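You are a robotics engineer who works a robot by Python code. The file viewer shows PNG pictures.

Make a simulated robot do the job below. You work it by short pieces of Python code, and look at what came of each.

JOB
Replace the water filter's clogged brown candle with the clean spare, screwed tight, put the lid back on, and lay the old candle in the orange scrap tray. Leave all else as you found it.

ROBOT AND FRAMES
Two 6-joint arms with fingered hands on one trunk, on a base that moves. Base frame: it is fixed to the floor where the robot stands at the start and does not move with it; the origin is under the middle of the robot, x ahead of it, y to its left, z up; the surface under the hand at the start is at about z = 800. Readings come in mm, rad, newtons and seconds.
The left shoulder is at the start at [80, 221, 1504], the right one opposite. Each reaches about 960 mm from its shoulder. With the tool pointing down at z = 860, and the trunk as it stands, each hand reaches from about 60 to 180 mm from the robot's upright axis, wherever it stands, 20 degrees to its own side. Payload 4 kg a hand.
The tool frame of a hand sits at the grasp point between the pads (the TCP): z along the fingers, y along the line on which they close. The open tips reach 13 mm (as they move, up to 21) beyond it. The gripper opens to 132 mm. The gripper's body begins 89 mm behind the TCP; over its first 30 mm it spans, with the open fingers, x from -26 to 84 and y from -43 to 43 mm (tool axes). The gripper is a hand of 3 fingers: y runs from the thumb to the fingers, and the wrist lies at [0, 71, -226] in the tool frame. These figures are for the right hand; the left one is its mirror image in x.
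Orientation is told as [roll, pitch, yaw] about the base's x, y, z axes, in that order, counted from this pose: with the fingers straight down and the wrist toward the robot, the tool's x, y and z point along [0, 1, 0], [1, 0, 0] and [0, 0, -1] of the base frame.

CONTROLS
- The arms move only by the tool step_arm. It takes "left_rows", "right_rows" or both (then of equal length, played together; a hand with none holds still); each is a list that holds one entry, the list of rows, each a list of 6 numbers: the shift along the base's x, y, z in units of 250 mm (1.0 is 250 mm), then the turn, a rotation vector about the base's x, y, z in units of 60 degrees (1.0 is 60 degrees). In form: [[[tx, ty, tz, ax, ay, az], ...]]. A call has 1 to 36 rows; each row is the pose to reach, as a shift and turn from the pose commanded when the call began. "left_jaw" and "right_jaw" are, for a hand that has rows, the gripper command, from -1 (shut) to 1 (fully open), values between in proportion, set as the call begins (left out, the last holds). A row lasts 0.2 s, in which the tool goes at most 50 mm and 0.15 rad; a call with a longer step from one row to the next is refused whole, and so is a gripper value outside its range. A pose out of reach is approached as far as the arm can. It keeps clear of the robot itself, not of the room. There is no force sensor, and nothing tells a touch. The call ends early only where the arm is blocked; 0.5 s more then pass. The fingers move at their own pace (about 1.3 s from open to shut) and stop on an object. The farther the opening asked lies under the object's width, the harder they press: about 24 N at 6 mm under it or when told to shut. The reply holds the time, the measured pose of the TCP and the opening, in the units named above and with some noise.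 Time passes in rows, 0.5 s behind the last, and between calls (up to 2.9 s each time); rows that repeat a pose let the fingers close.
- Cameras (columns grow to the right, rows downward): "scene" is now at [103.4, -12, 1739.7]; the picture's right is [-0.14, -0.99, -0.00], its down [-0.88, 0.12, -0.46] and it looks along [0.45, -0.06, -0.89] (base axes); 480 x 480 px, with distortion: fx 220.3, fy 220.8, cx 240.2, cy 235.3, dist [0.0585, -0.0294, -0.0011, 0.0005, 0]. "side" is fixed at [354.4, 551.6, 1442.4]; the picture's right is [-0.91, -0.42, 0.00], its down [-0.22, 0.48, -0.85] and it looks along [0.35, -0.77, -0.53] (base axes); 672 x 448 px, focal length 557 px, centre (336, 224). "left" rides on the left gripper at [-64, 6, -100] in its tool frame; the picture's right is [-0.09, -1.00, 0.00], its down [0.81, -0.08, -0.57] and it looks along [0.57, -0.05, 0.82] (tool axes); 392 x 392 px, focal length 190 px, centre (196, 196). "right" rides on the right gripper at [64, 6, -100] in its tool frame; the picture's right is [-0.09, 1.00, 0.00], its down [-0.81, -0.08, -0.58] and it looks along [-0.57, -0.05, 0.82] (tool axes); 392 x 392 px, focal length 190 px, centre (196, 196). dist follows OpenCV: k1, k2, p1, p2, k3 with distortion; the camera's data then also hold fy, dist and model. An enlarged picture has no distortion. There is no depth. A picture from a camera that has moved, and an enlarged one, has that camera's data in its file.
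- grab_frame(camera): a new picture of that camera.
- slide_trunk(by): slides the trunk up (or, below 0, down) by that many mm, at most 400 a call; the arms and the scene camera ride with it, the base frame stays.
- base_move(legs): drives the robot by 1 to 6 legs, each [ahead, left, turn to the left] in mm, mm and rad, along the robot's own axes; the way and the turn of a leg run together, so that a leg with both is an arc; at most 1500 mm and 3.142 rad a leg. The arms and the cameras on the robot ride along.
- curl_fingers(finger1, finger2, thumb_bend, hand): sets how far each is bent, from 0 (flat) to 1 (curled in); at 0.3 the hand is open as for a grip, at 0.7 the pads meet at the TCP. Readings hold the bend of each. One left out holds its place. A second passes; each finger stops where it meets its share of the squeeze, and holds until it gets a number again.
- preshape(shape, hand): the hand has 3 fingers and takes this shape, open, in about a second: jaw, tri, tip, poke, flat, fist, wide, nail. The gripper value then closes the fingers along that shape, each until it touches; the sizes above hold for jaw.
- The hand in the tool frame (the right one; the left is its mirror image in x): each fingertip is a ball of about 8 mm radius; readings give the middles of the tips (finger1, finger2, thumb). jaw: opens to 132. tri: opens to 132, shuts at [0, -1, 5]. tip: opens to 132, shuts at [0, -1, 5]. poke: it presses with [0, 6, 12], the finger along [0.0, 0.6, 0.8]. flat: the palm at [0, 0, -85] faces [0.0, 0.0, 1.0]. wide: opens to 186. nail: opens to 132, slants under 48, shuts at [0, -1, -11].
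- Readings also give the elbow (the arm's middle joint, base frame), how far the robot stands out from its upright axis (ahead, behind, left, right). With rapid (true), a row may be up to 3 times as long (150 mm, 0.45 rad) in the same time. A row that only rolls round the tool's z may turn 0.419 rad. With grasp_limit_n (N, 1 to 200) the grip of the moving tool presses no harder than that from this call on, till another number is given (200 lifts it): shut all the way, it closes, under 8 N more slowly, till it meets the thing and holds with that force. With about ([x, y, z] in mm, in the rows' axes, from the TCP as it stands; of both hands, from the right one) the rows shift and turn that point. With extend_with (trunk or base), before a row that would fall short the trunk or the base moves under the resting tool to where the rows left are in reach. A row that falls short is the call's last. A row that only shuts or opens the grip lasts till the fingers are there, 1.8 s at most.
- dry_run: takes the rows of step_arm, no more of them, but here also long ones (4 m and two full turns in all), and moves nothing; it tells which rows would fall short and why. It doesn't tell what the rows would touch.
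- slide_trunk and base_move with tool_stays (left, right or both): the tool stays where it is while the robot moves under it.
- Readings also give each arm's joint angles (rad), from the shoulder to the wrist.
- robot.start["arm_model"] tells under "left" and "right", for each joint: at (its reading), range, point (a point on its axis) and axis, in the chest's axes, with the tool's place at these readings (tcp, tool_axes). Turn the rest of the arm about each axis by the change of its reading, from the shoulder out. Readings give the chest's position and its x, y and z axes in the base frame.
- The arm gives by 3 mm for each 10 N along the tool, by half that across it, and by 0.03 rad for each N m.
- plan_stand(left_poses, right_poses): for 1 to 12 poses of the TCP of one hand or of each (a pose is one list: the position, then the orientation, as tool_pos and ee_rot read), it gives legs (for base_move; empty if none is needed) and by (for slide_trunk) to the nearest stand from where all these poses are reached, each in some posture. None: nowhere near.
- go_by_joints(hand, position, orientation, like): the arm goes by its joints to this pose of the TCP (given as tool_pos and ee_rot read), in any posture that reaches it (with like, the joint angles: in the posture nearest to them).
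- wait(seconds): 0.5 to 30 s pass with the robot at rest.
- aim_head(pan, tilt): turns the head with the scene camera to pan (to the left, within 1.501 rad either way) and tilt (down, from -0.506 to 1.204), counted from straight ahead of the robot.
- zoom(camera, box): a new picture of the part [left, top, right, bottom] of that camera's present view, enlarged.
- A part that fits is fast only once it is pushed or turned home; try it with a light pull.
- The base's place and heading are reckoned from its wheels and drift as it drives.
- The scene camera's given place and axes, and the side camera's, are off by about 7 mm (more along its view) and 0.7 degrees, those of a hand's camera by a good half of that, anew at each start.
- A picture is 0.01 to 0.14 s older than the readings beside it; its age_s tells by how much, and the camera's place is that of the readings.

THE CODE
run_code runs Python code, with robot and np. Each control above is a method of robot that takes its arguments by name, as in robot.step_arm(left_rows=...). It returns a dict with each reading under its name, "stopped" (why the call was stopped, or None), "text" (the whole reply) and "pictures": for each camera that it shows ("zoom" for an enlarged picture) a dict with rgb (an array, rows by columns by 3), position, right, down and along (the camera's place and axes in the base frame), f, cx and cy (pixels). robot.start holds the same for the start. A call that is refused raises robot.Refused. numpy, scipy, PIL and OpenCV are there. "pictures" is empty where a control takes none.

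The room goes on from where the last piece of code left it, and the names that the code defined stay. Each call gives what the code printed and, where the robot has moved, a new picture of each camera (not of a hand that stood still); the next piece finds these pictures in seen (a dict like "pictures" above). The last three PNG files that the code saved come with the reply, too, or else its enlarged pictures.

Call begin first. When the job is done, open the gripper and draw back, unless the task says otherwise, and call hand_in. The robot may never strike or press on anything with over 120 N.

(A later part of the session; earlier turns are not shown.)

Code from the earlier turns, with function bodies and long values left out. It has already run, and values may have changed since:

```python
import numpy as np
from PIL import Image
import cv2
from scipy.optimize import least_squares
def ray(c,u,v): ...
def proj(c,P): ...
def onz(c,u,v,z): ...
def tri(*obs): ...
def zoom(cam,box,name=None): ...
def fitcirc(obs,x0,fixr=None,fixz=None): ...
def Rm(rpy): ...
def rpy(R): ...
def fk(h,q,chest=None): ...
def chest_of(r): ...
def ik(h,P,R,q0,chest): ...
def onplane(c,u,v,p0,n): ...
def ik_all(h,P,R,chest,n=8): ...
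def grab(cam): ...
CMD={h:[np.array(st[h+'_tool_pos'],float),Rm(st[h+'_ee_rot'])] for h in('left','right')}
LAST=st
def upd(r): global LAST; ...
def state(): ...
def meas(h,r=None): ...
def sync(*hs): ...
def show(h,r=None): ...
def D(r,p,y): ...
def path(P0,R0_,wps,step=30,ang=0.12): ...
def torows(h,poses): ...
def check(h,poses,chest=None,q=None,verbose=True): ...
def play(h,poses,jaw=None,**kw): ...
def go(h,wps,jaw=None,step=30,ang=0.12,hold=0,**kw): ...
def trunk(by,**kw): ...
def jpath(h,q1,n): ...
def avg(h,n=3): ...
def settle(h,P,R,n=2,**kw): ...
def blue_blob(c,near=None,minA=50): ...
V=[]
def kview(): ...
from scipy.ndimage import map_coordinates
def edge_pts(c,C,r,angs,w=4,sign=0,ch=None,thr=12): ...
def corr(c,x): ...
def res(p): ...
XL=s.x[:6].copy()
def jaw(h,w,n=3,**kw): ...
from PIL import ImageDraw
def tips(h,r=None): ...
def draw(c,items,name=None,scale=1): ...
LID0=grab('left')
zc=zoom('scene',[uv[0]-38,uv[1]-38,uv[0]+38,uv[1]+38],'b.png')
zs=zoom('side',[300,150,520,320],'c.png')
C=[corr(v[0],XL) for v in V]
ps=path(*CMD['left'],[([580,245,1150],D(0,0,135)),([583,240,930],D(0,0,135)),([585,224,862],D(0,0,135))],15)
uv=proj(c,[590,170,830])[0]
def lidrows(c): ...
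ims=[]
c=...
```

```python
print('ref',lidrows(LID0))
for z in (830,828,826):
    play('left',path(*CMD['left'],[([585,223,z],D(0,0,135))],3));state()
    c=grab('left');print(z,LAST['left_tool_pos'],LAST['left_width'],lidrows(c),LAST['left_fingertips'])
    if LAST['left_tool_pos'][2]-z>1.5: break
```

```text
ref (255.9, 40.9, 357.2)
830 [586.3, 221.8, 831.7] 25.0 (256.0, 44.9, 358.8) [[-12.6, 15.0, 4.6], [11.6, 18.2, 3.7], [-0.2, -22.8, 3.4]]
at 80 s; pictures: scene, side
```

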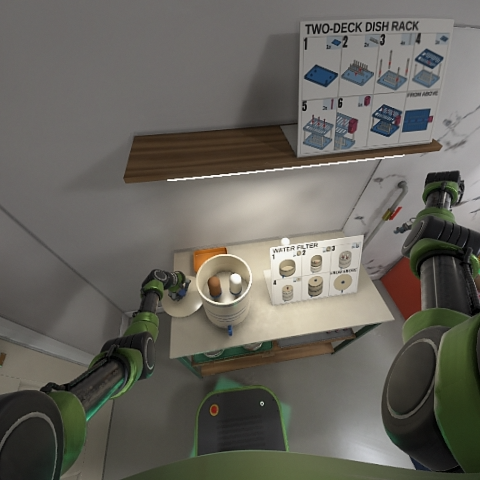

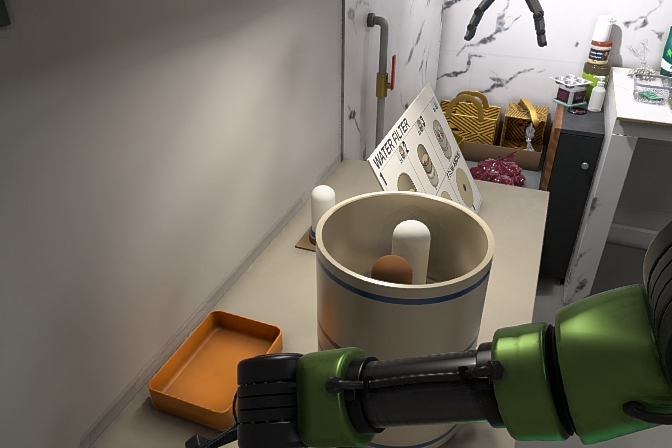

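```python
play('left',path(*CMD['left'],[([585,223,829],D(0,0,135))],3));state();show('left');print(lidrows(grab('left')))
LIDPARK=meas('left')
jaw('left',36,3);jaw('left',66,4);c1=grab('left')
go('left',[([585,223,880],None)],step=10);c2=grab('left')
go('left',[([560,300,1000],D(0,0,140)),([500,330,1150],D(0,0,150))]);state()
Image.fromarray(np.hstack([c1['rgb'],c2['rgb']])).save('a.png')
```

```text
left pos [586.4 221.9 831.5] rpy° [  0.2   0.4 135.1] w 25.1 q [ 0.12  0.34  0.    0.79  0.78 -0.81  1.78] bend [0.66, 0.65, 0.61] stopped None
(256.1, 44.8, 358.9)
left pos [587.3 221.5 880.8] rpy° [1.000e-01 3.000e-01 1.352e+02] w 66.7 q [ 0.12  0.26  0.    1.08  0.67 -0.96  1.96] bend [0.5, 0.5, 0.5] stopped None
left pos [ 499.9  326.3 1151.3] rpy° [ -0.2   0.  150. ] w 66.7 q [ 0.38  0.12  0.    2.07  0.53 -1.69  2.44] bend [0.5, 0.5, 0.5] stopped None
at 92 s; pictures: scene, left, side, a.png
```

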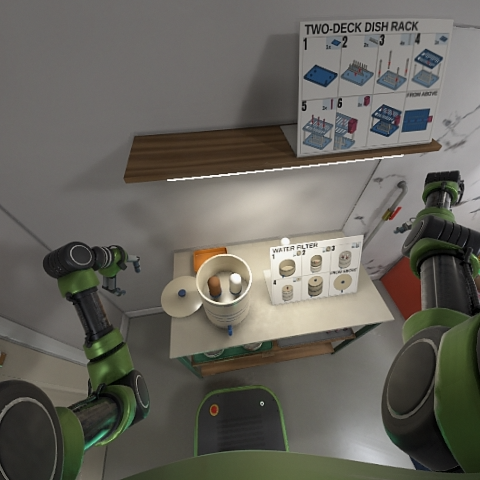

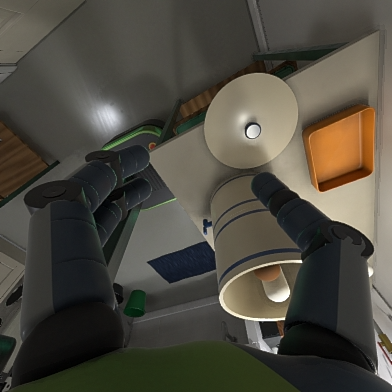

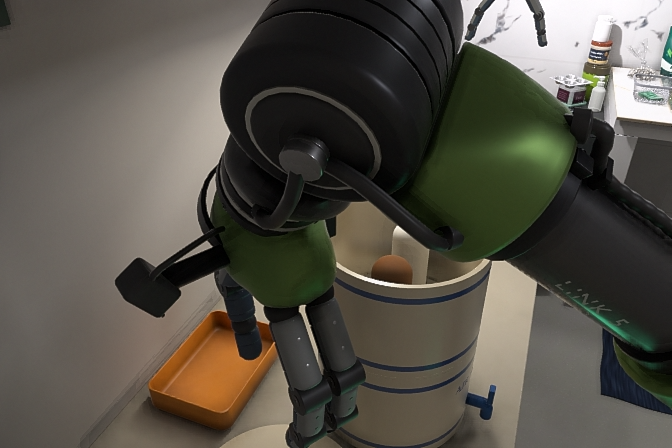

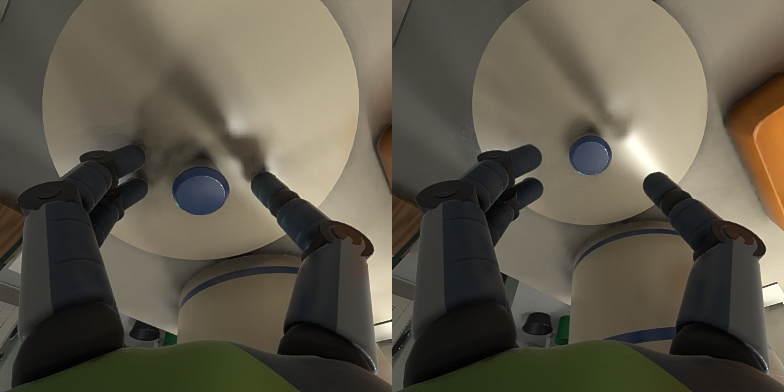

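```python
sync()
qt=[0.45,0.25,0,1.95,-0.4,-1.62,-2.6]
ps=jpath('right',qt,26)
q0=np.array(LAST['right_joint angles'])
for i in list(range(0,26,3))+[25]:
    P_,R_=ps[i];print(P_.round(),np.degrees(rpy(R_)).round(),'wrist',(P_+R_@[0,71,-226]).round())
print(robot.dry_run(right_rows=[torows('right',ps)])['text'])
```

```text
[ 538. -676. 1155.] [ 1. -2.  4.] wrist [ 602. -677. 1383.]
[ 562. -652. 1143.] [ 3. -7. 17.] wrist [ 606. -652. 1376.]
[ 577. -625. 1136.] [  3. -11.  30.] wrist [ 605. -624. 1371.]
[ 583. -596. 1132.] [  2. -14.  43.] wrist [ 598. -593. 1369.]
[ 581. -567. 1131.] [  0. -15.  58.] wrist [ 586. -560. 1368.]
[ 571. -539. 1133.] [ -2. -15.  72.] wrist [ 568. -526. 1370.]
[ 555. -514. 1139.] [ -3. -12.  86.] wrist [ 544. -491. 1374.]
[ 535. -493. 1147.] [-3. -8. 99.] wrist [ 515. -456. 1381.]
[ 510. -475. 1161.] [ -2.  -3. 112.] wrist [ 481. -421. 1389.]
[ 501. -470. 1166.] [ -1.  -1. 116.] wrist [ 469. -410. 1393.]
every row is in reach
right fingertips at the last pose, as now bent (base frame): [[457.0, -405.0, 1163.0], [478.0, -394.0, 1163.0], [532.0, -534.0, 1162.0]]
at 92 s; pictures: scene, side
```

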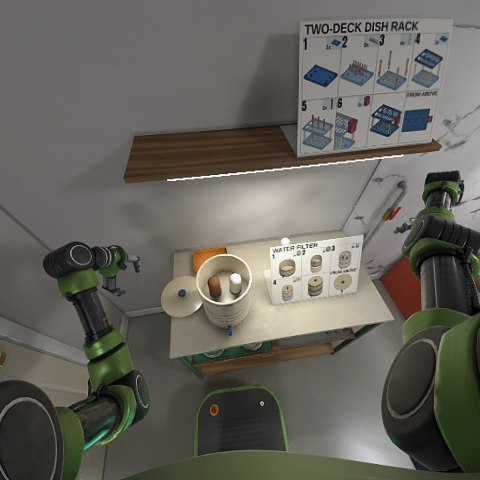

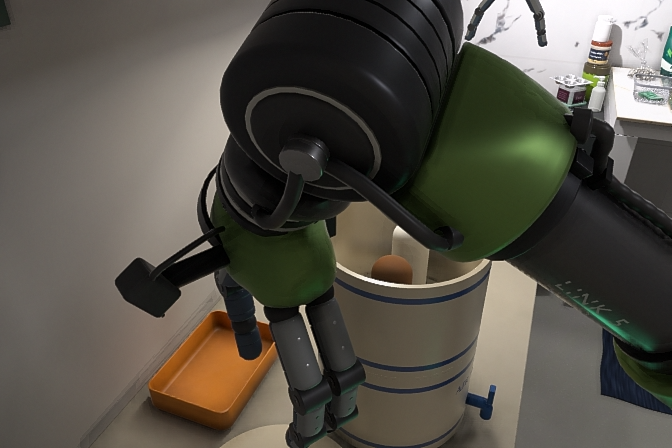

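```python
psl=path(*CMD['left'],[([470,430,1050],D(0,0,160)),([440,480,920],D(0,0,170))])
w,_=check('left',psl)
if w<1: play('left',psl);show('left')
play('right',ps);show('right');state();sync('right')
ps=path(*CMD['right'],[([500,-250,1160],D(0,0,150)),([513,20,1150],D(0,0,180))])
w,_=check('right',ps)
if w<1: play('right',ps);show('right')
jaw('right',56,5);state()
```

```text
ik 9 [440. 480. 920.] [  0.   0. 170.] [ 0.75  0.06  0.    1.44  0.61 -1.12  2.05] 0.0
left pos [441.5 482.3 919.1] rpy° [  0.3   0.5 170.1] w 66.7 q [ 0.77  0.05  0.    1.45  0.62 -1.13  2.04] bend [0.5, 0.5, 0.5] stopped None
right pos [ 500.  -465.8 1165.8] rpy° [ -1.   -0.9 115.6] w 131.8 q [ 0.45  0.25  0.    1.95 -0.4  -1.62 -2.6 ] bend [0.3, 0.3, 0.3] stopped None
  ik 17 [ 513.   20. 1150.] [  0.   0. 180.] [-0.58  0.24  0.    1.9  -0.36 -1.53 -2.66] 0.0
right pos [ 511.5   20.2 1151.9] rpy° [-2.0e-01 -1.0e-01  1.8e+02] w 131.8 q [-0.59  0.24  0.    1.92 -0.36 -1.54 -2.66] bend [0.3, 0.3, 0.3] stopped None
at 109 s; pictures: scene, right, left, side
```

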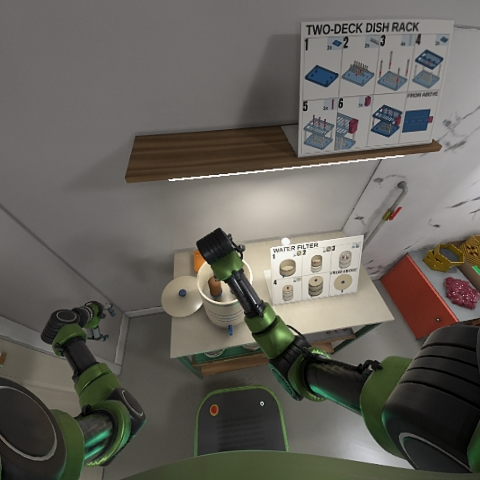

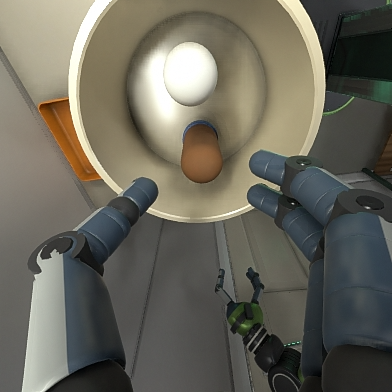

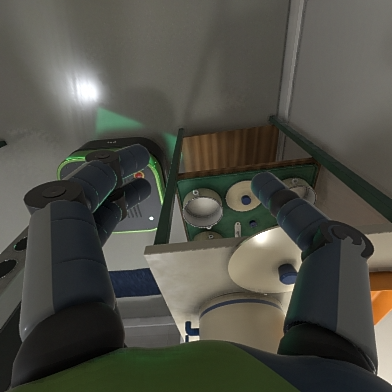

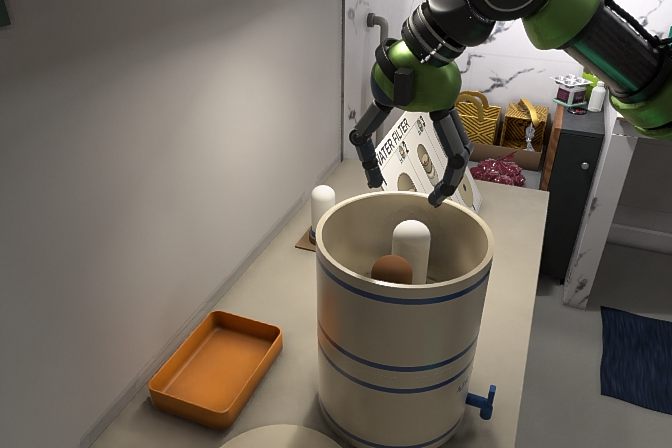

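```python
def gridview(h,cam='side',box=[335,70,495,215],xs=(0,)):
    z=zoom(cam,box);p,R=meas(h);im=Image.fromarray(z['rgb']);d=ImageDraw.Draw(im)
    for x in xs:
        for y in range(-80,81,10):
            for zz in range(-90,11,10):
                u,v=proj(z,p+R@[x,y,zz])[0];col='red' if (y%50==0 or zz%50==0) else 'yellow';d.ellipse([u-1,v-1,u+1,v+1],fill=col)
    for t in tips(h):
        u,v=proj(z,t)[0];d.ellipse([u-3,v-3,u+3,v+3],outline='cyan')
    return im
gridview('right').resize((1344,896),Image.LANCZOS).save('a.png');print(LAST['right_fingertips'],LAST['right_width'])
for shp,nm in (('tri','b.png'),('tip','c.png')):
    upd(robot.preshape(shape=shp,hand='right'));jaw('right',56,6);state();print(shp,LAST['right_fingertips'],LAST['right_width'],LAST['right_bend'])
    gridview('right').save(nm)
upd(robot.preshape(shape='jaw',hand='right'));jaw('right',56,6);state();show('right')
```

```text
[[12.0, 36.3, 5.7], [-11.7, 36.0, 6.3], [-0.6, -37.4, 4.1]] 55.6
tri [[11.7, 36.3, 5.5], [-12.1, 36.4, 5.0], [0.4, -37.2, 4.4]] 55.1 [0.53, 0.53, 0.53]
tip [[11.6, 35.8, 5.1], [-12.1, 36.4, 4.0], [-0.1, -36.7, 3.7]] 56.5 [0.53, 0.53, 0.53]
right pos [ 511.5   19.8 1152.3] rpy° [-2.0e-01 -1.0e-01  1.8e+02] w 55.8 q [-0.59  0.24  0.    1.92 -0.36 -1.55 -2.66] bend [0.53, 0.53, 0.53] stopped None
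at 122 s; pictures: scene, side, a.png, b.png, c.png
```

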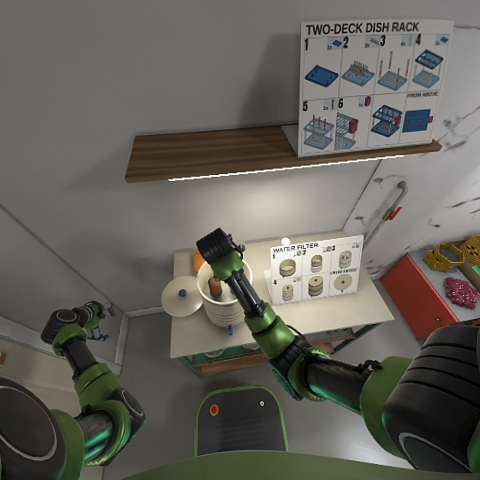

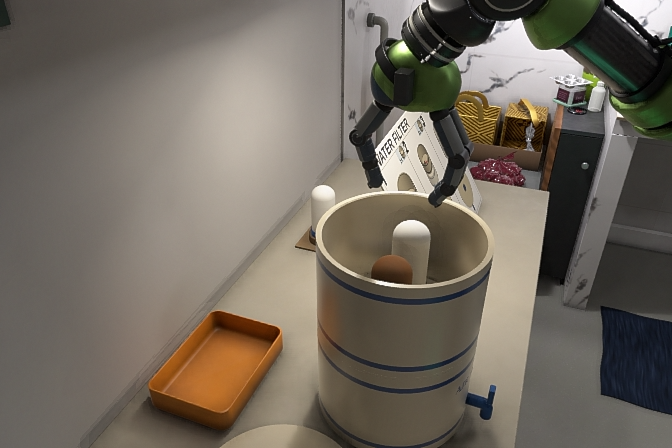

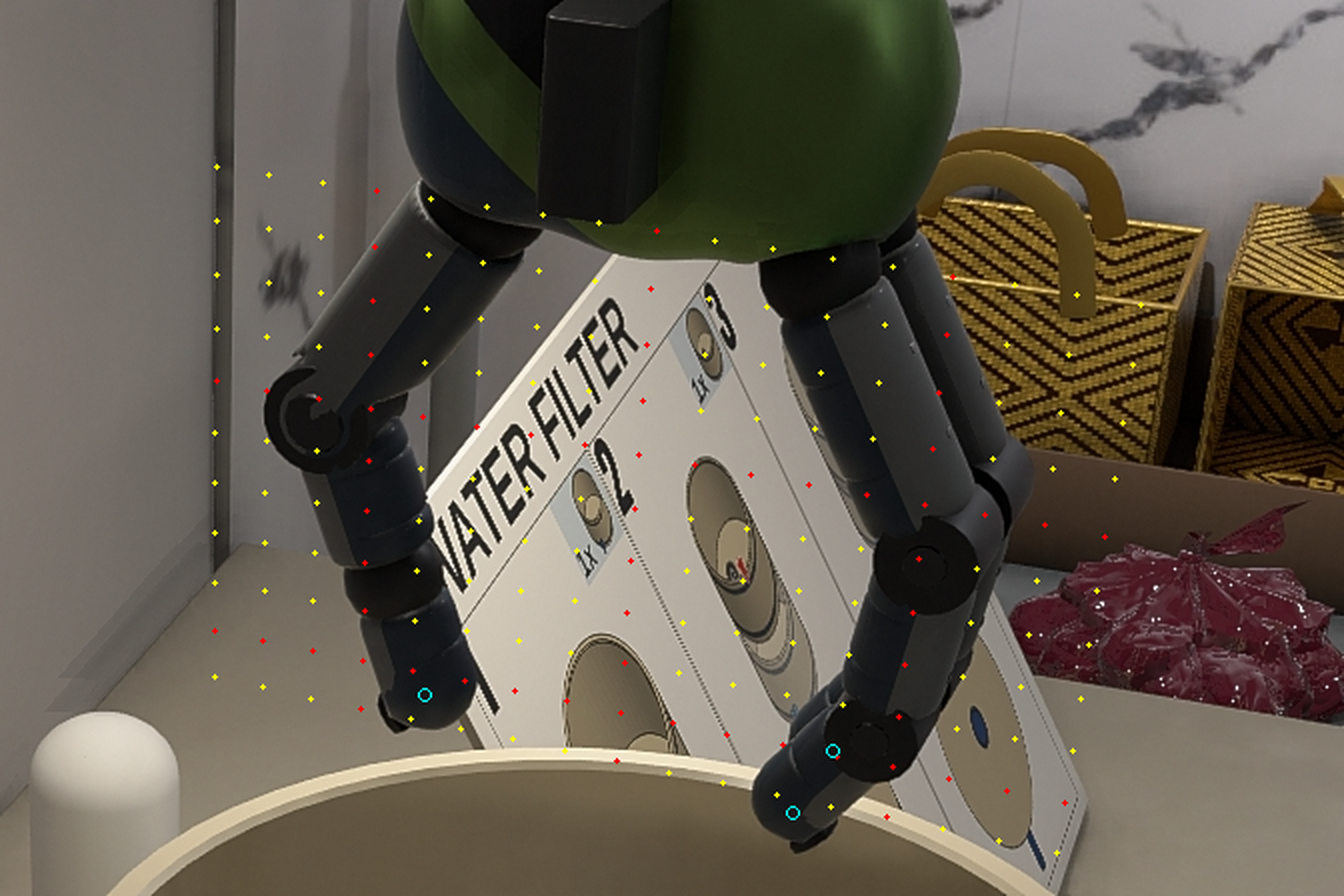

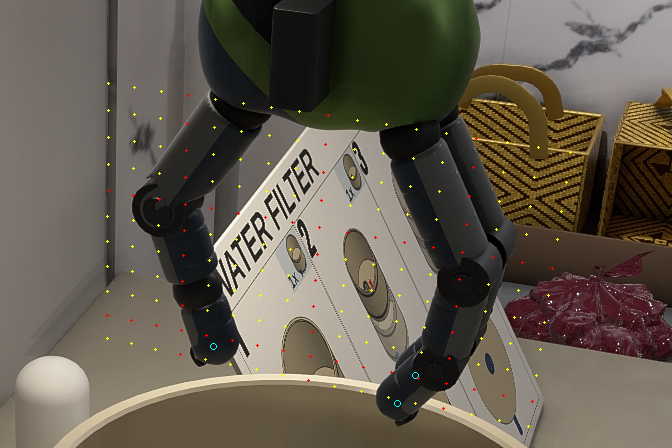

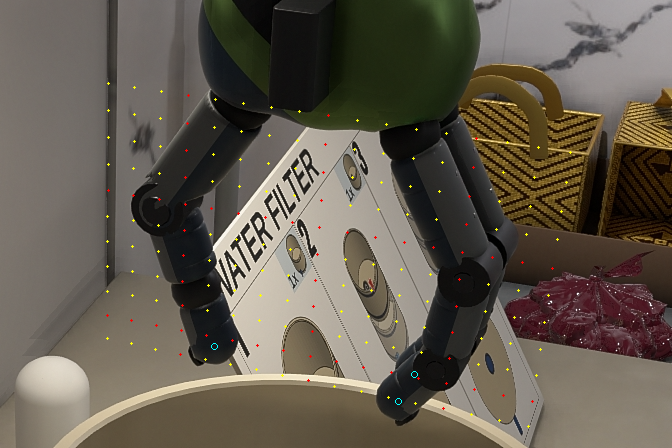

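```python
sync('right');jaw('right',110,4)
VR=[]
for P_,y in [([513,55,1130],180),([513,20,1170],195),([480,40,1160],135),([545,10,1140],120),([540,80,1170],160),([470,70,1130],200)]:
    ps=path(*CMD['right'],[(P_,D(0,0,y))]);w,_=check('right',ps,verbose=False)
    if w>1: print('skip',P_,y);continue
    play('right',ps);state();state();VR.append((grab('right'),meas('right'),LAST['right_fingertips']))
ims=[v[0]['rgb'] for v in VR]
while len(ims)<6: ims.append(ims[0]*0)
Image.fromarray(np.vstack([np.hstack(ims[:3]),np.hstack(ims[3:])])).save('a.png')
```

```text
at 138 s; pictures: scene, right, side, a.png
```

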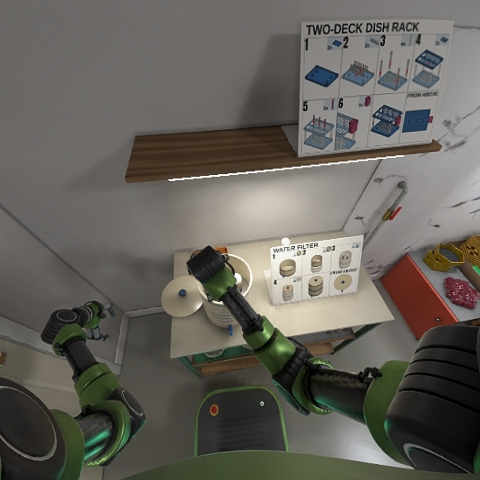

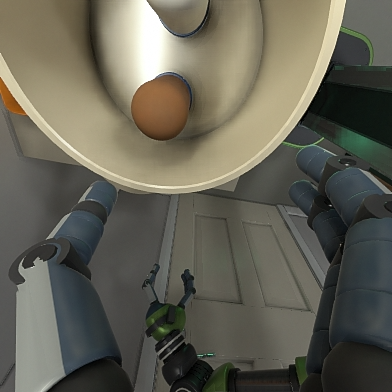

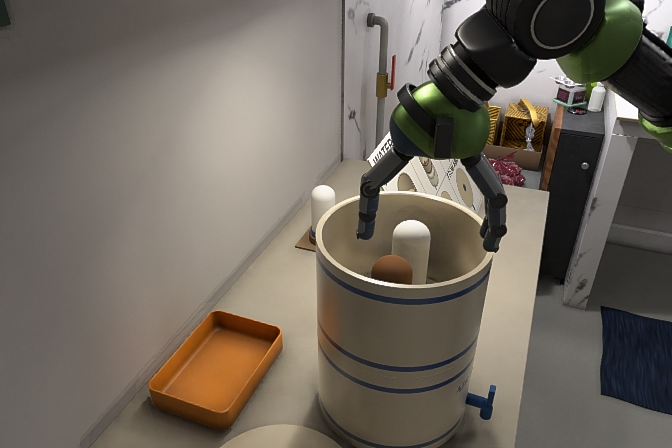

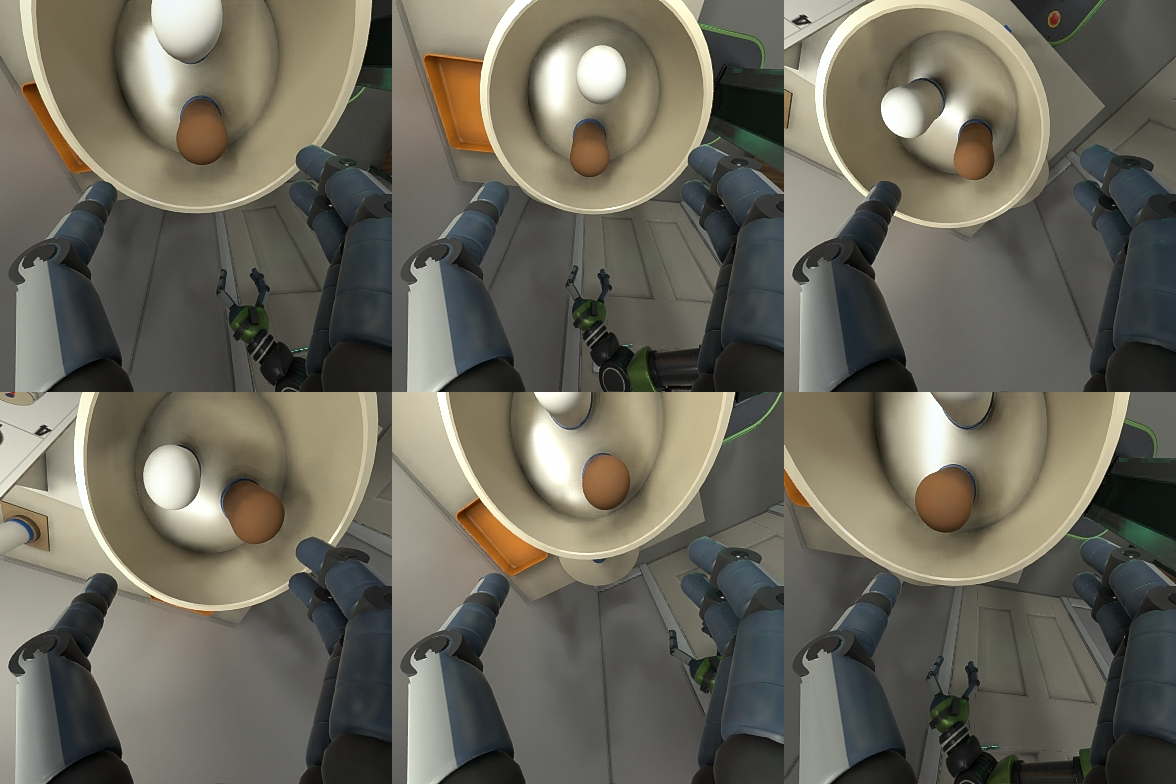

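```python
from skimage import measure
```

```text
Traceback (most recent call last):
  File "code29", line 2, in <module>
    from skimage import measure
ModuleNotFoundError: No module named 'skimage'
at 138 s; pictures: none, as the robot has not moved
```

```python
def rays(c,uv):
    uv=np.asarray(uv,float);d=np.array(c['along'])+((uv[:,:1]-c['cx'])/c['f'])*np.array(c['right'])+((uv[:,1:]-c['cy'])/c['f'])*np.array(c['down'])
    return np.array(c['position'],float),d/np.linalg.norm(d,axis=1)[:,None]
def circ_res(c,uv,C,r):
    if len(uv)==0: return np.zeros(0)
    o,d=rays(c,uv);q=o+d*((C[2]-o[2])/d[:,2])[:,None];return np.hypot(q[:,0]-C[0],q[:,1]-C[1])-r
def caps_res(c,uv,top,r,L=90,ax=np.array([0,0,-1.])):
    o,d=rays(c,uv);t=np.linspace(0,L,91);Pp=np.array(top)+t[:,None]*ax-o
    dist=np.sqrt(np.maximum((Pp**2).sum(1)[None]-(d@Pp.T)**2,0));return dist.min(1)-r
def brown_outline(c,near,k=4):
    im=cv2.resize(c['rgb'],None,fx=k,fy=k,interpolation=cv2.INTER_CUBIC).astype(float)
    ratio=(im[...,0]-im[...,1])/(im.sum(2)+30)
    m=cv2.GaussianBlur(ratio,(0,0),2)>0.075
    n,lab,stt,cen=cv2.connectedComponentsWithStats(m.astype(np.uint8))
    i=lab[int(near[1]*k),int(near[0]*k)]
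    cs,_=cv2.findContours((lab==i).astype(np.uint8),cv2.RETR_EXTERNAL,cv2.CHAIN_APPROX_NONE)
    return (max(cs,key=len)[::8,0,:]+.5)/k
def sil_pts(c,top,r,w=4,chs=None,span=100,thr=6):
    # silhouette points of the dome, found along normals
    top=np.array(top,float);o=np.array(c['position']);v=top-o;dd=np.linalg.norm(v);v/=dd
    up=np.array([0,0,1.])-v*v[2];up/=np.linalg.norm(up);sdv=np.cross(v,up);out=[]
    g=cv2.GaussianBlur(c['rgb'].astype(float),(0,0),.6)
    for a in np.radians(np.arange(-span,span+1,8)):
        n=np.cos(a)*up+np.sin(a)*sdv;rr=r*dd/np.sqrt(dd*dd-r*r)
        p=proj(c,top+n*rr)[0];t=proj(c,top+n*(rr+1))[0]-p;t/=np.linalg.norm(t)
        s=np.arange(-w,w+.01,.2);uv=p+s[:,None]*t
        if uv.min()<2 or uv[:,0].max()>g.shape[1]-2 or uv[:,1].max()>g.shape[0]-2: continue
        dv=np.linalg.norm([np.gradient(map_coordinates(g[...,k],[uv[:,1]-.5,uv[:,0]-.5],order=3),s) for k in range(3)],axis=0)
        k=np.argmax(dv)
        if dv[k]>thr and 0<k<len(s)-1: out.append(uv[k])
    return np.array(out).reshape(-1,2)
p0=np.array([0,0,0,0,0,0, 513.7,9.8,1081,104, 513,53,1049,23.5, 514,-32,1049],float)
for it,w in enumerate((7,3,2)):
    OBS=[]
    for c,_,_ in VR:
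        cc=corr(c,p0[:6])
        OBS.append((c,edge_pts(cc,p0[6:9],p0[9],range(0,360,5),w=w,sign=-1),sil_pts(cc,p0[10:13],p0[13],w=w,span=88),sil_pts(cc,p0[14:17],p0[13],w=w,span=88)))
    def res(p):
        out=[p[:3]/3*.4,p[3:6]/.006*.4]
        for c,a,b,wv in OBS:
            cc=corr(c,p[:6]);out+=[circ_res(cc,a,p[6:9],p[9])*.5,caps_res(cc,b,p[10:13],p[13])*.7]
            if len(wv): out.append(caps_res(cc,wv,p[14:17],p[13])*.5)
        return np.concatenate(out)
    s=least_squares(res,p0,loss='cauchy',f_scale=.3,x_scale=[1,1,1,.003,.003,.003]+[1]*11);p0=s.x
    print(p0[:6].round(4),p0[6:].round(1),np.median(np.abs(s.fun)).round(3))
XR=p0[:6].copy();ims=[]
for (c,(p,R),ft),o in zip(VR,OBS):
    cc=corr(c,XR);it=[('ball',p+R@t,8,'red') for t in ft]+[('circ',p0[6:9],p0[9],'lime'),('circ',p0[6:9],p0[9]-6,'blue'),('circ',p0[10:13],p0[13],'cyan'),('circ',p0[14:17],p0[13],'cyan')]
    ims.append(draw(cc,it,scale=2))
Image.fromarray(np.hstack([ims[0],ims[2]])).save('a.png');Image.fromarray(np.hstack([ims[3],ims[5]])).save('b.png')
```

```text
[-2.3548 -0.2129 -0.3657 -0.0102 -0.0105  0.011 ] [ 513.5    9.6 1087.9  103.4  512.3   51.  1055.4   23.6  515.2  -32.3
 1054.3] 0.147
[-1.4241  0.0273 -0.2099 -0.0079 -0.0144  0.0109] [ 513.3    9.4 1087.4  103.7  512.2   50.9 1055.    23.8  514.2  -32.1
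 1055.5] 0.15
[-1.6581 -0.0266 -0.2122 -0.0085 -0.0136  0.0112] [ 513.4    9.5 1087.5  103.7  512.2   51.  1055.    23.8  514.4  -32.2
 1055.2] 0.144
at 138 s; pictures: a.png, b.png
```

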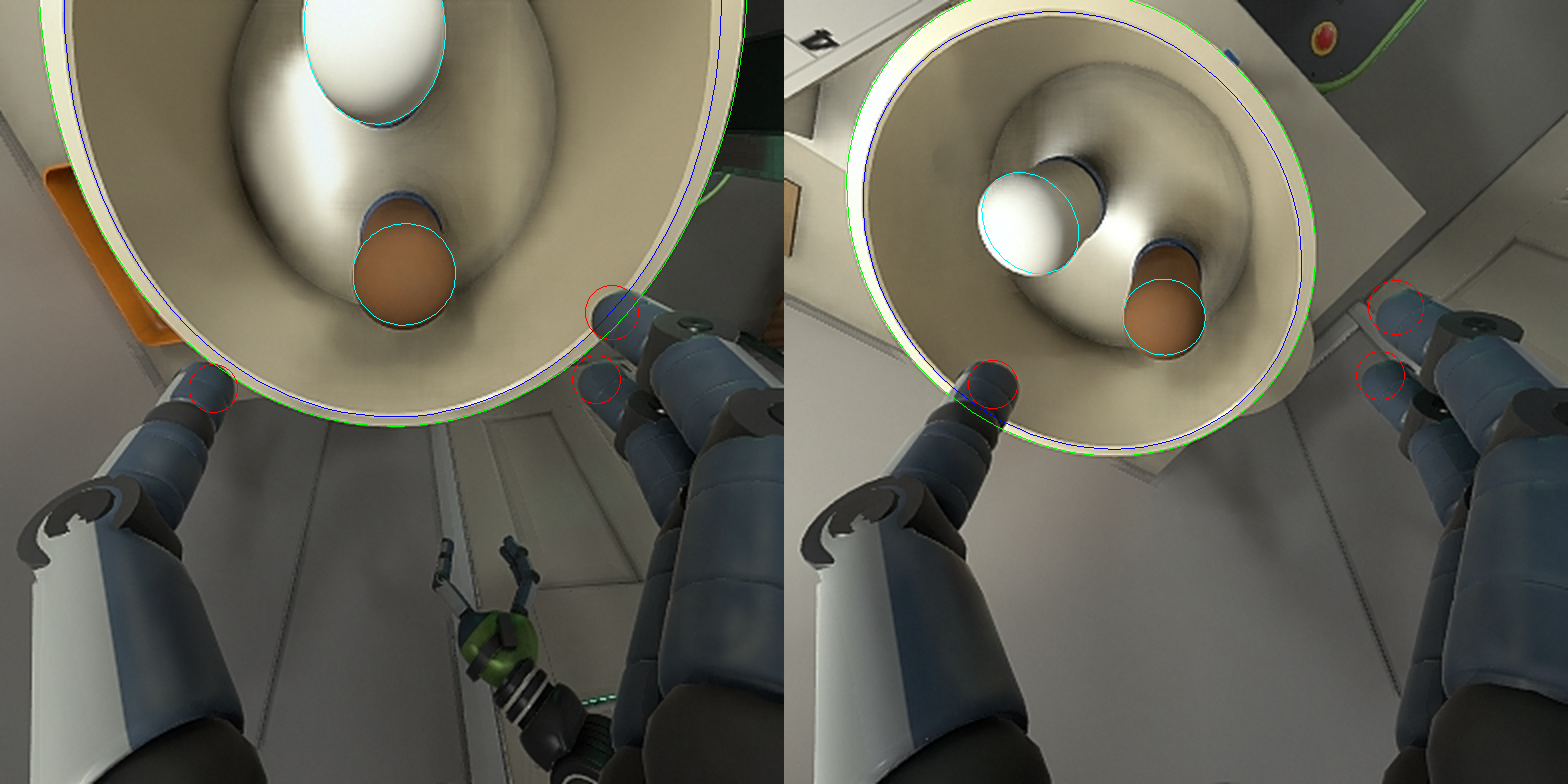

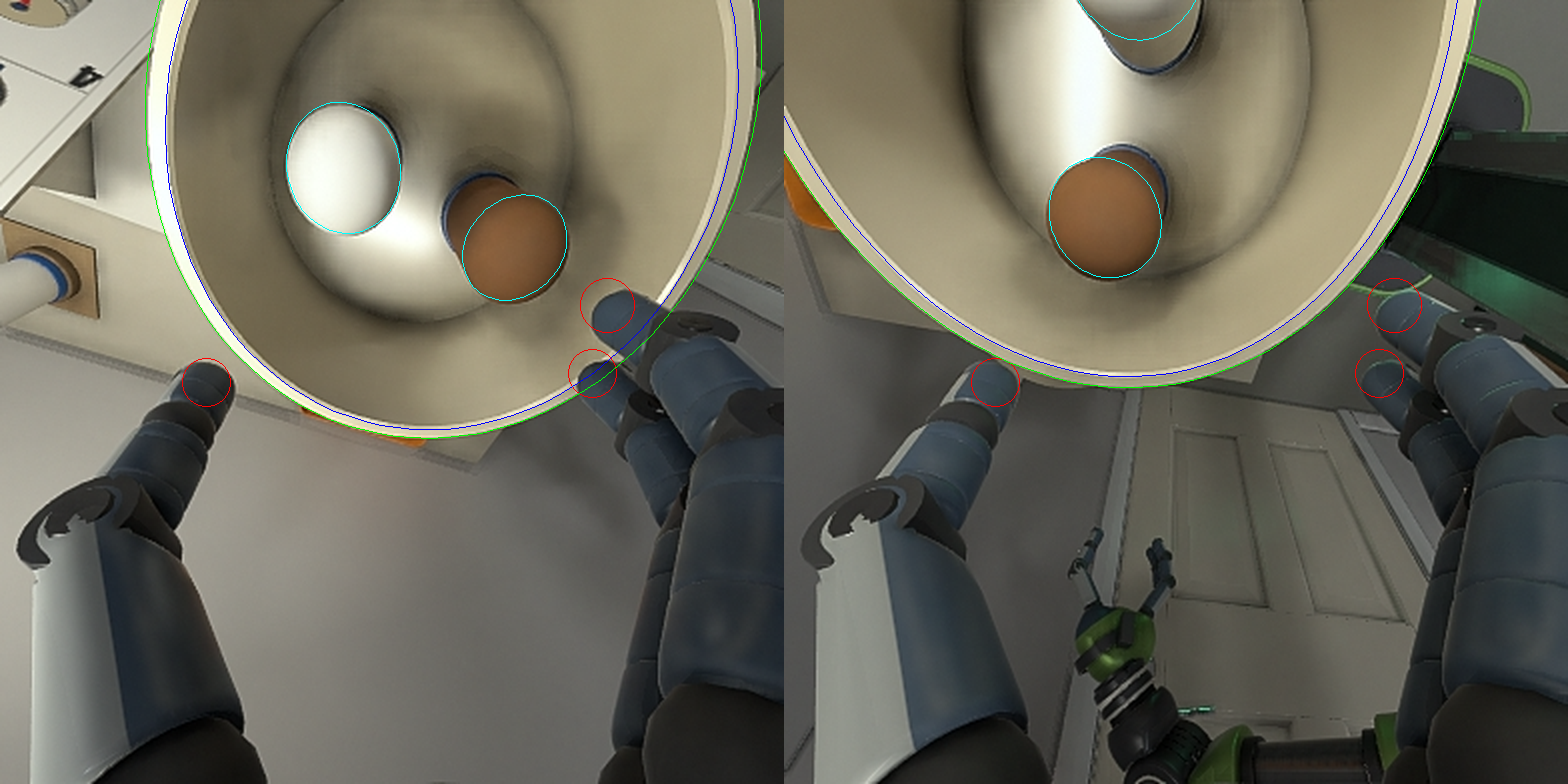

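```python
sync('right')
for P_,e in [([513,60,1150],(25,0,180)),([513,0,1150],(-20,0,180)),([500,30,1150],(0,-25,175)),([520,30,1150],(0,18,170)),([513,40,1140],(0,0,180))]:
    ps=path(*CMD['right'],[(P_,D(*e))]);w,_=check('right',ps,verbose=False)
    if w>1: print('skip',P_,e);continue
    play('right',ps);state();state();VR.append((grab('right'),meas('right'),LAST['right_fingertips']))
ims=[v[0]['rgb'] for v in VR[6:]]
Image.fromarray(np.hstack(ims[:4])).save('a.png')
for it,w in enumerate((5,3,2)):
    OBS=[]
    for c,_,_ in VR:
        cc=corr(c,p0[:6])
        OBS.append((c,edge_pts(cc,p0[6:9],p0[9],range(0,360,5),w=w,sign=-1),sil_pts(cc,p0[10:13],p0[13],w=w,span=88),sil_pts(cc,p0[14:17],p0[13],w=w,span=88)))
    def res(p):
        out=[p[:3]/3*.4,p[3:6]/.006*.4,p[17:].reshape(-1,6)[:,:3].ravel()/.4*.3,p[17:].reshape(-1,6)[:,3:].ravel()/.002*.3]
        for k,(c,a,b,wv) in enumerate(OBS):
            cc=corr(corr(c,p[:6]),p[17+6*k:23+6*k]);out+=[circ_res(cc,a,p[6:9],p[9])*.5]
            if len(b): out.append(caps_res(cc,b,p[10:13],p[13],L=30)*.7)
            if len(wv): out.append(caps_res(cc,wv,p[14:17],p[13],L=30)*.5)
        return np.concatenate(out)
    s=least_squares(res,np.r_[p0[:17],np.zeros(6*len(OBS))],loss='soft_l1',f_scale=.2,x_scale=[1,1,1,.003,.003,.003]+[1]*11+[1,1,1,.003,.003,.003]*len(OBS),max_nfev=30);p0=s.x[:17]
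    print(p0[:6].round(4),p0[6:].round(1),np.median(np.abs(s.fun)).round(3))
XR=p0[:6].copy()
```

```text
[-4.0259e+00 -2.1686e+00  5.5846e+00 -2.0000e-03 -8.0000e-04  6.2000e-03] [ 513.9    9.5 1080.7  103.8  512.5   51.2 1048.2   23.7  515.7  -32.1
 1048.4] 0.059
[-3.9653e+00 -2.0258e+00  5.1302e+00 -2.0000e-03 -1.0000e-03  6.0000e-03] [ 514.     9.6 1080.4  104.3  512.5   51.4 1047.8   23.8  515.7  -32.3
 1048.1] 0.057
[-3.7998e+00 -2.1355e+00  4.8403e+00 -2.6000e-03 -1.7000e-03  4.8000e-03] [ 514.1    9.5 1080.3  104.5  512.4   51.4 1047.6   23.9  515.7  -32.4
 1047.9] 0.055
at 150 s; pictures: scene, right, side, a.png
```

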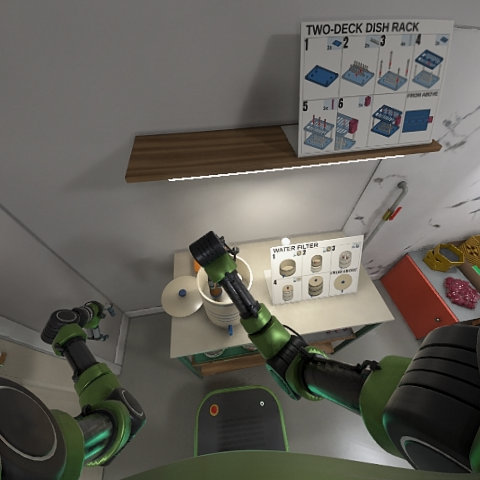

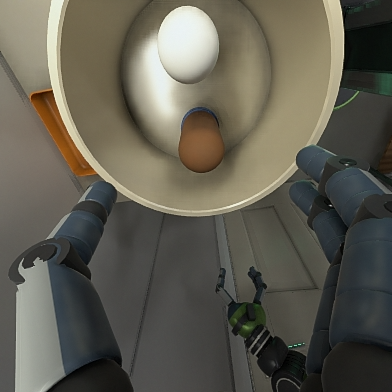

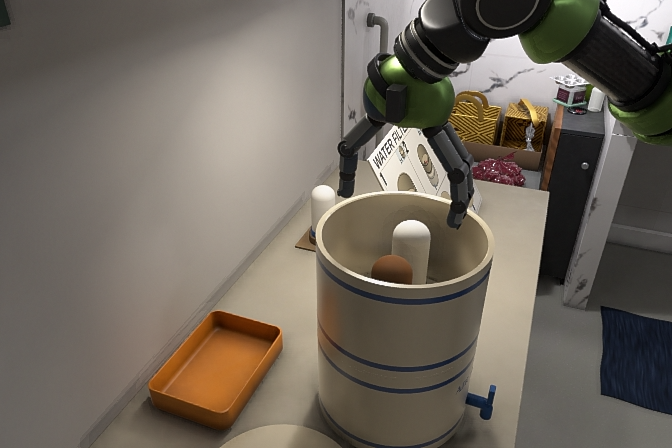

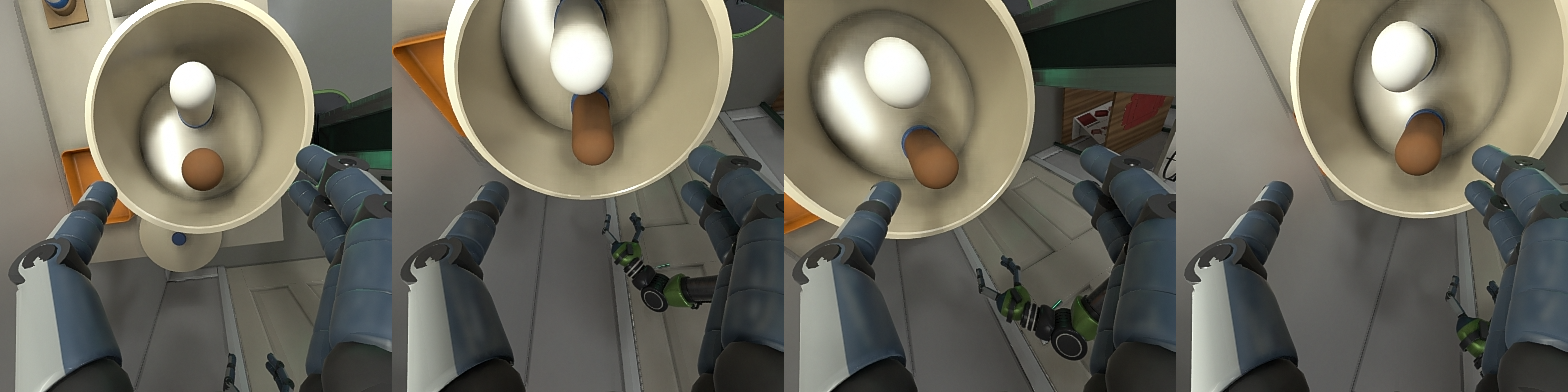

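```python
FC=np.array([514.1,9.5]);BR=np.array([512.4,51.4,1047.7]);WH=np.array([515.7,-32.4,1047.9])
def clear(y,P=BR):
    R=D(0,0,y);return min(96.5-np.linalg.norm((P+R@[x,yy,0])[:2]-FC) for x,yy in [(21,63),(-21,63),(9,-60),(-9,-60)])
q=np.array(LAST['right_joint angles'])
for y in range(160,221,5):
    qq,e=ik('right',np.array([512.4,51.4,1047]),D(0,0,y),q,chest_of(LAST));print(y,round(clear(y),1),qq.round(2),round(e,1))
sync('right');jaw('right',57,5)
go('right',[([512.4,51.4,1110],D(0,0,188))],step=15)
settle('right',np.array([512.4,51.4,1075]),D(0,0,188))
def rview(name=None,extra=[],box=None):
    c=corr(grab('right') if box is None else zoom('right',box),XR)
    it=[('ball',t,8,'red') for t in tips('right')]+[('circ',[*FC,1080.3],104.5,'lime'),('circ',BR,24,'cyan'),('circ',WH,24,'cyan')]+extra
    return draw(c,it,name,scale=2)
rview('a.png');zoom('side',[310,150,510,310],'b.png')
```

```text
160 -2.5 [-0.67  0.25  0.    1.57 -0.58 -1.44 -2.16] 0.0
165 -0.6 [-0.66  0.24  0.    1.59 -0.55 -1.39 -2.24] 0.0
170 1.5 [-0.66  0.23  0.    1.61 -0.5  -1.35 -2.32] 0.0
175 3.8 [-0.65  0.21  0.    1.62 -0.46 -1.31 -2.41] 0.0
180 6.3 [-0.64  0.2   0.    1.64 -0.41 -1.27 -2.5 ] 0.0
185 8.9 [-0.62  0.2   0.    1.65 -0.35 -1.24 -2.59] 0.0
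190 11.6 [-0.61  0.19  0.    1.66 -0.29 -1.21 -2.69] 0.0
195 11.2 [-0.6   0.18  0.    1.67 -0.23 -1.19 -2.79] 0.0
200 8.8 [-0.59  0.18  0.    1.67 -0.16 -1.17 -2.89] 0.0
205 6.6 [-0.57  0.17  0.    1.68 -0.09 -1.16 -3.  ] 0.0
210 4.6 [-0.59  0.17  0.    1.68 -0.1  -1.15 -3.  ] 15.4
215 2.7 [-0.61  0.16  0.    1.68 -0.12 -1.14 -3.  ] 31.3
220 1.0 [-0.63  0.16  0.    1.68 -0.14 -1.12 -3.  ] 47.1
right pos [ 509.5   52.9 1107.1] rpy° [ 1.000e-01 -2.000e-01 -1.719e+02] w 56.3 q [-0.63  0.22  0.    1.8  -0.31 -1.4  -2.7 ] bend [0.53, 0.53, 0.52] stopped None
right pos [ 512.9   50.6 1075.8] rpy° [ 1.000e-01 -1.000e-01 -1.719e+02] w 56.3 q [-0.62  0.2   0.    1.73 -0.31 -1.31 -2.67] bend [0.53, 0.53, 0.52] stopped None
at 158 s; pictures: scene, right, side, a.png, b.png
```

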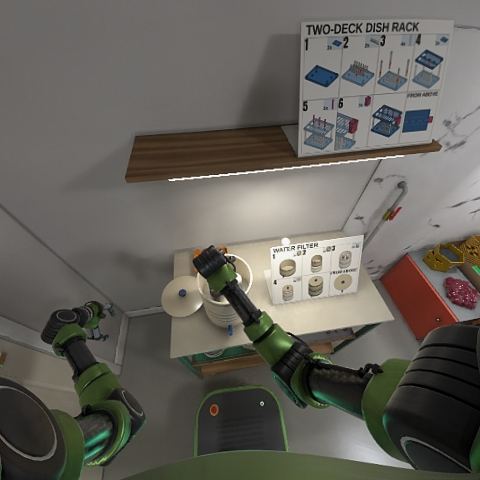

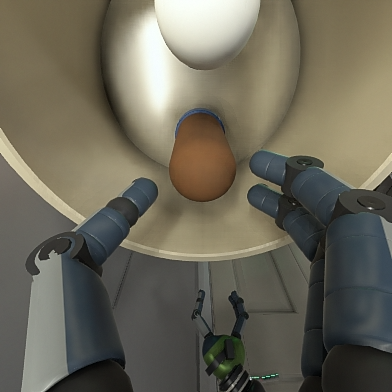

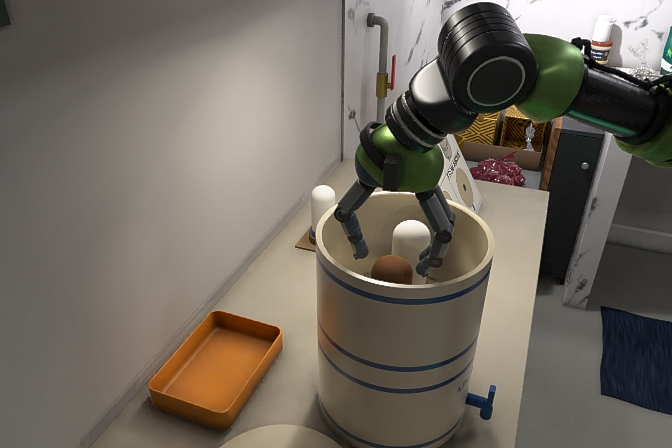

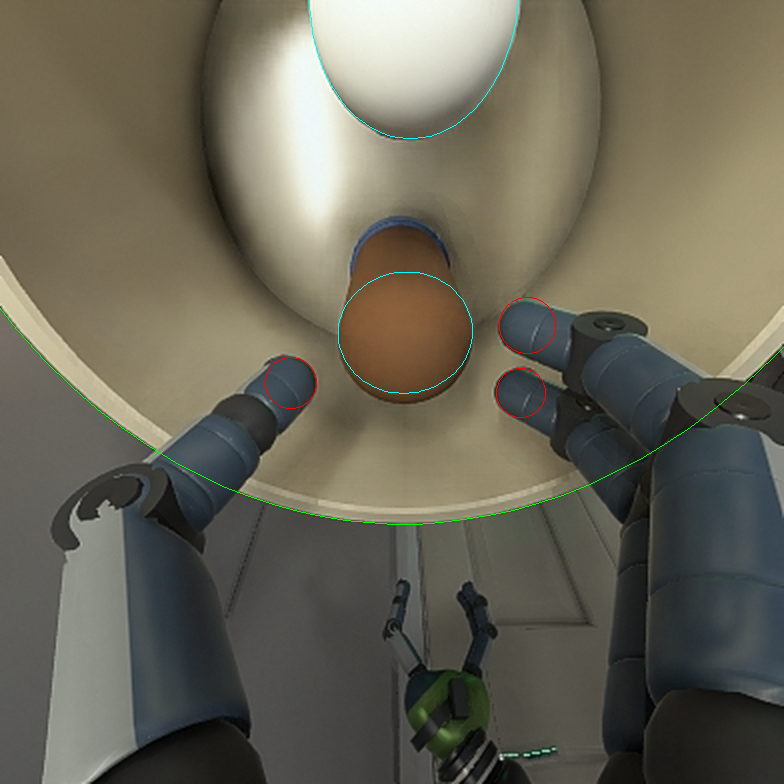

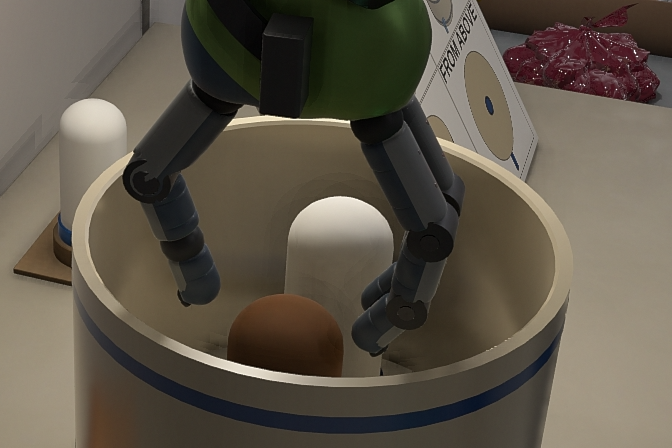

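```python
BOX=[350,205,455,290]
def sideview(): return zoom('side',BOX)
def shift(a,b,box):
    # subpixel shift (px of the zoom) of patch box from picture a to b
    l,t,r_,bt=box;A=cv2.cvtColor(a['rgb'],cv2.COLOR_RGB2GRAY).astype(np.float32);B=cv2.cvtColor(b['rgb'],cv2.COLOR_RGB2GRAY).astype(np.float32)
    m=25;l2,t2=max(l-m,0),max(t-m,0);S_=cv2.matchTemplate(B[t2:bt+m,l2:r_+m],A[t:bt,l:r_],cv2.TM_CCOEFF_NORMED)
    y,x=np.unravel_index(S_.argmax(),S_.shape);return int(x+l2-l),int(y+t2-t)
def browntop(z):
    im=cv2.GaussianBlur(z['rgb'].astype(float),(0,0),1);m=((im[...,0]-im[...,1])/(im.sum(2)+30)>0.085)&(im[...,0]>45)
    n,lab,stt,cen=cv2.connectedComponentsWithStats(m.astype(np.uint8));k=1+np.argmax(stt[1:,4]);mm=lab==k
    t=stt[k,1];cols=np.where(mm[t+12])[0];cx=int(cols.mean());return round(cols.mean(),1),round(float(np.mean([mm[:,x].argmax() for x in range(cx-10,cx+11)])),1)
def tapview(): return zoom('side',[430,350,530,440])
Z0=sideview();T0=tapview();print(Z0['f']/np.linalg.norm(BR-Z0['position']),'px/mm',browntop(Z0))
Image.fromarray(Z0['rgb']).save('z0.png')
G=np.array([512.4,51.4,1047.])
go('right',[(G,D(0,0,182))],step=6)
settle('right',G,D(0,0,175))
r=jaw('right',0,5);show('right');print(r['right_fingertips']);Z1=sideview();print(browntop(Z1))
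rview('a.png')
go('right',[(None,D(0,0,203))],ang=.07);print(LAST['right_fingertips'])
Z2=sideview();T2=tapview();print(browntop(Z2),'tap',shift(T0,T2,(200,120,480,350)))
Image.fromarray(np.hstack([Z1['rgb'],Z2['rgb']])).save('b.png');rview('c.png')
```

```text
4.471038263715645 px/mm (np.float64(278.0), 263.2)
right pos [ 512.6   51.  1048.5] rpy° [ 2.000e-01  1.000e-01 -1.779e+02] w 56.3 q [-0.64  0.19  0.    1.66 -0.4  -1.27 -2.53] bend [0.53, 0.53, 0.52] stopped None
right pos [ 512.1   51.  1046.6] rpy° [ -0.2  -0.2 175.1] w 56.3 q [-0.66  0.2   0.    1.64 -0.46 -1.31 -2.4 ] bend [0.53, 0.53, 0.52] stopped None
right pos [ 512.5   51.  1046.1] rpy° [ -0.2  -0.3 175. ] w 40.8 q [-0.66  0.2   0.    1.64 -0.46 -1.31 -2.4 ] bend [0.59, 0.59, 0.56] stopped None
[[12.0, 25.6, 4.6], [-12.0, 26.1, 3.9], [0.1, -29.8, 2.8]]
(np.float64(278.0), 263.4)
right pos [ 512.2   50.9 1046.4] rpy° [  -0.2   -0.2 -157.2] w 40.5 q [-0.59  0.16  0.    1.69 -0.13 -1.17 -2.94] bend [0.59, 0.59, 0.56] stopped None
[[12.0, 25.6, 4.6], [-12.0, 26.1, 3.9], [0.1, -29.8, 2.8]]
(np.float64(278.0), 262.5) tap (0, 0)
at 166 s; pictures: scene, right, side, a.png, b.png, c.png
```

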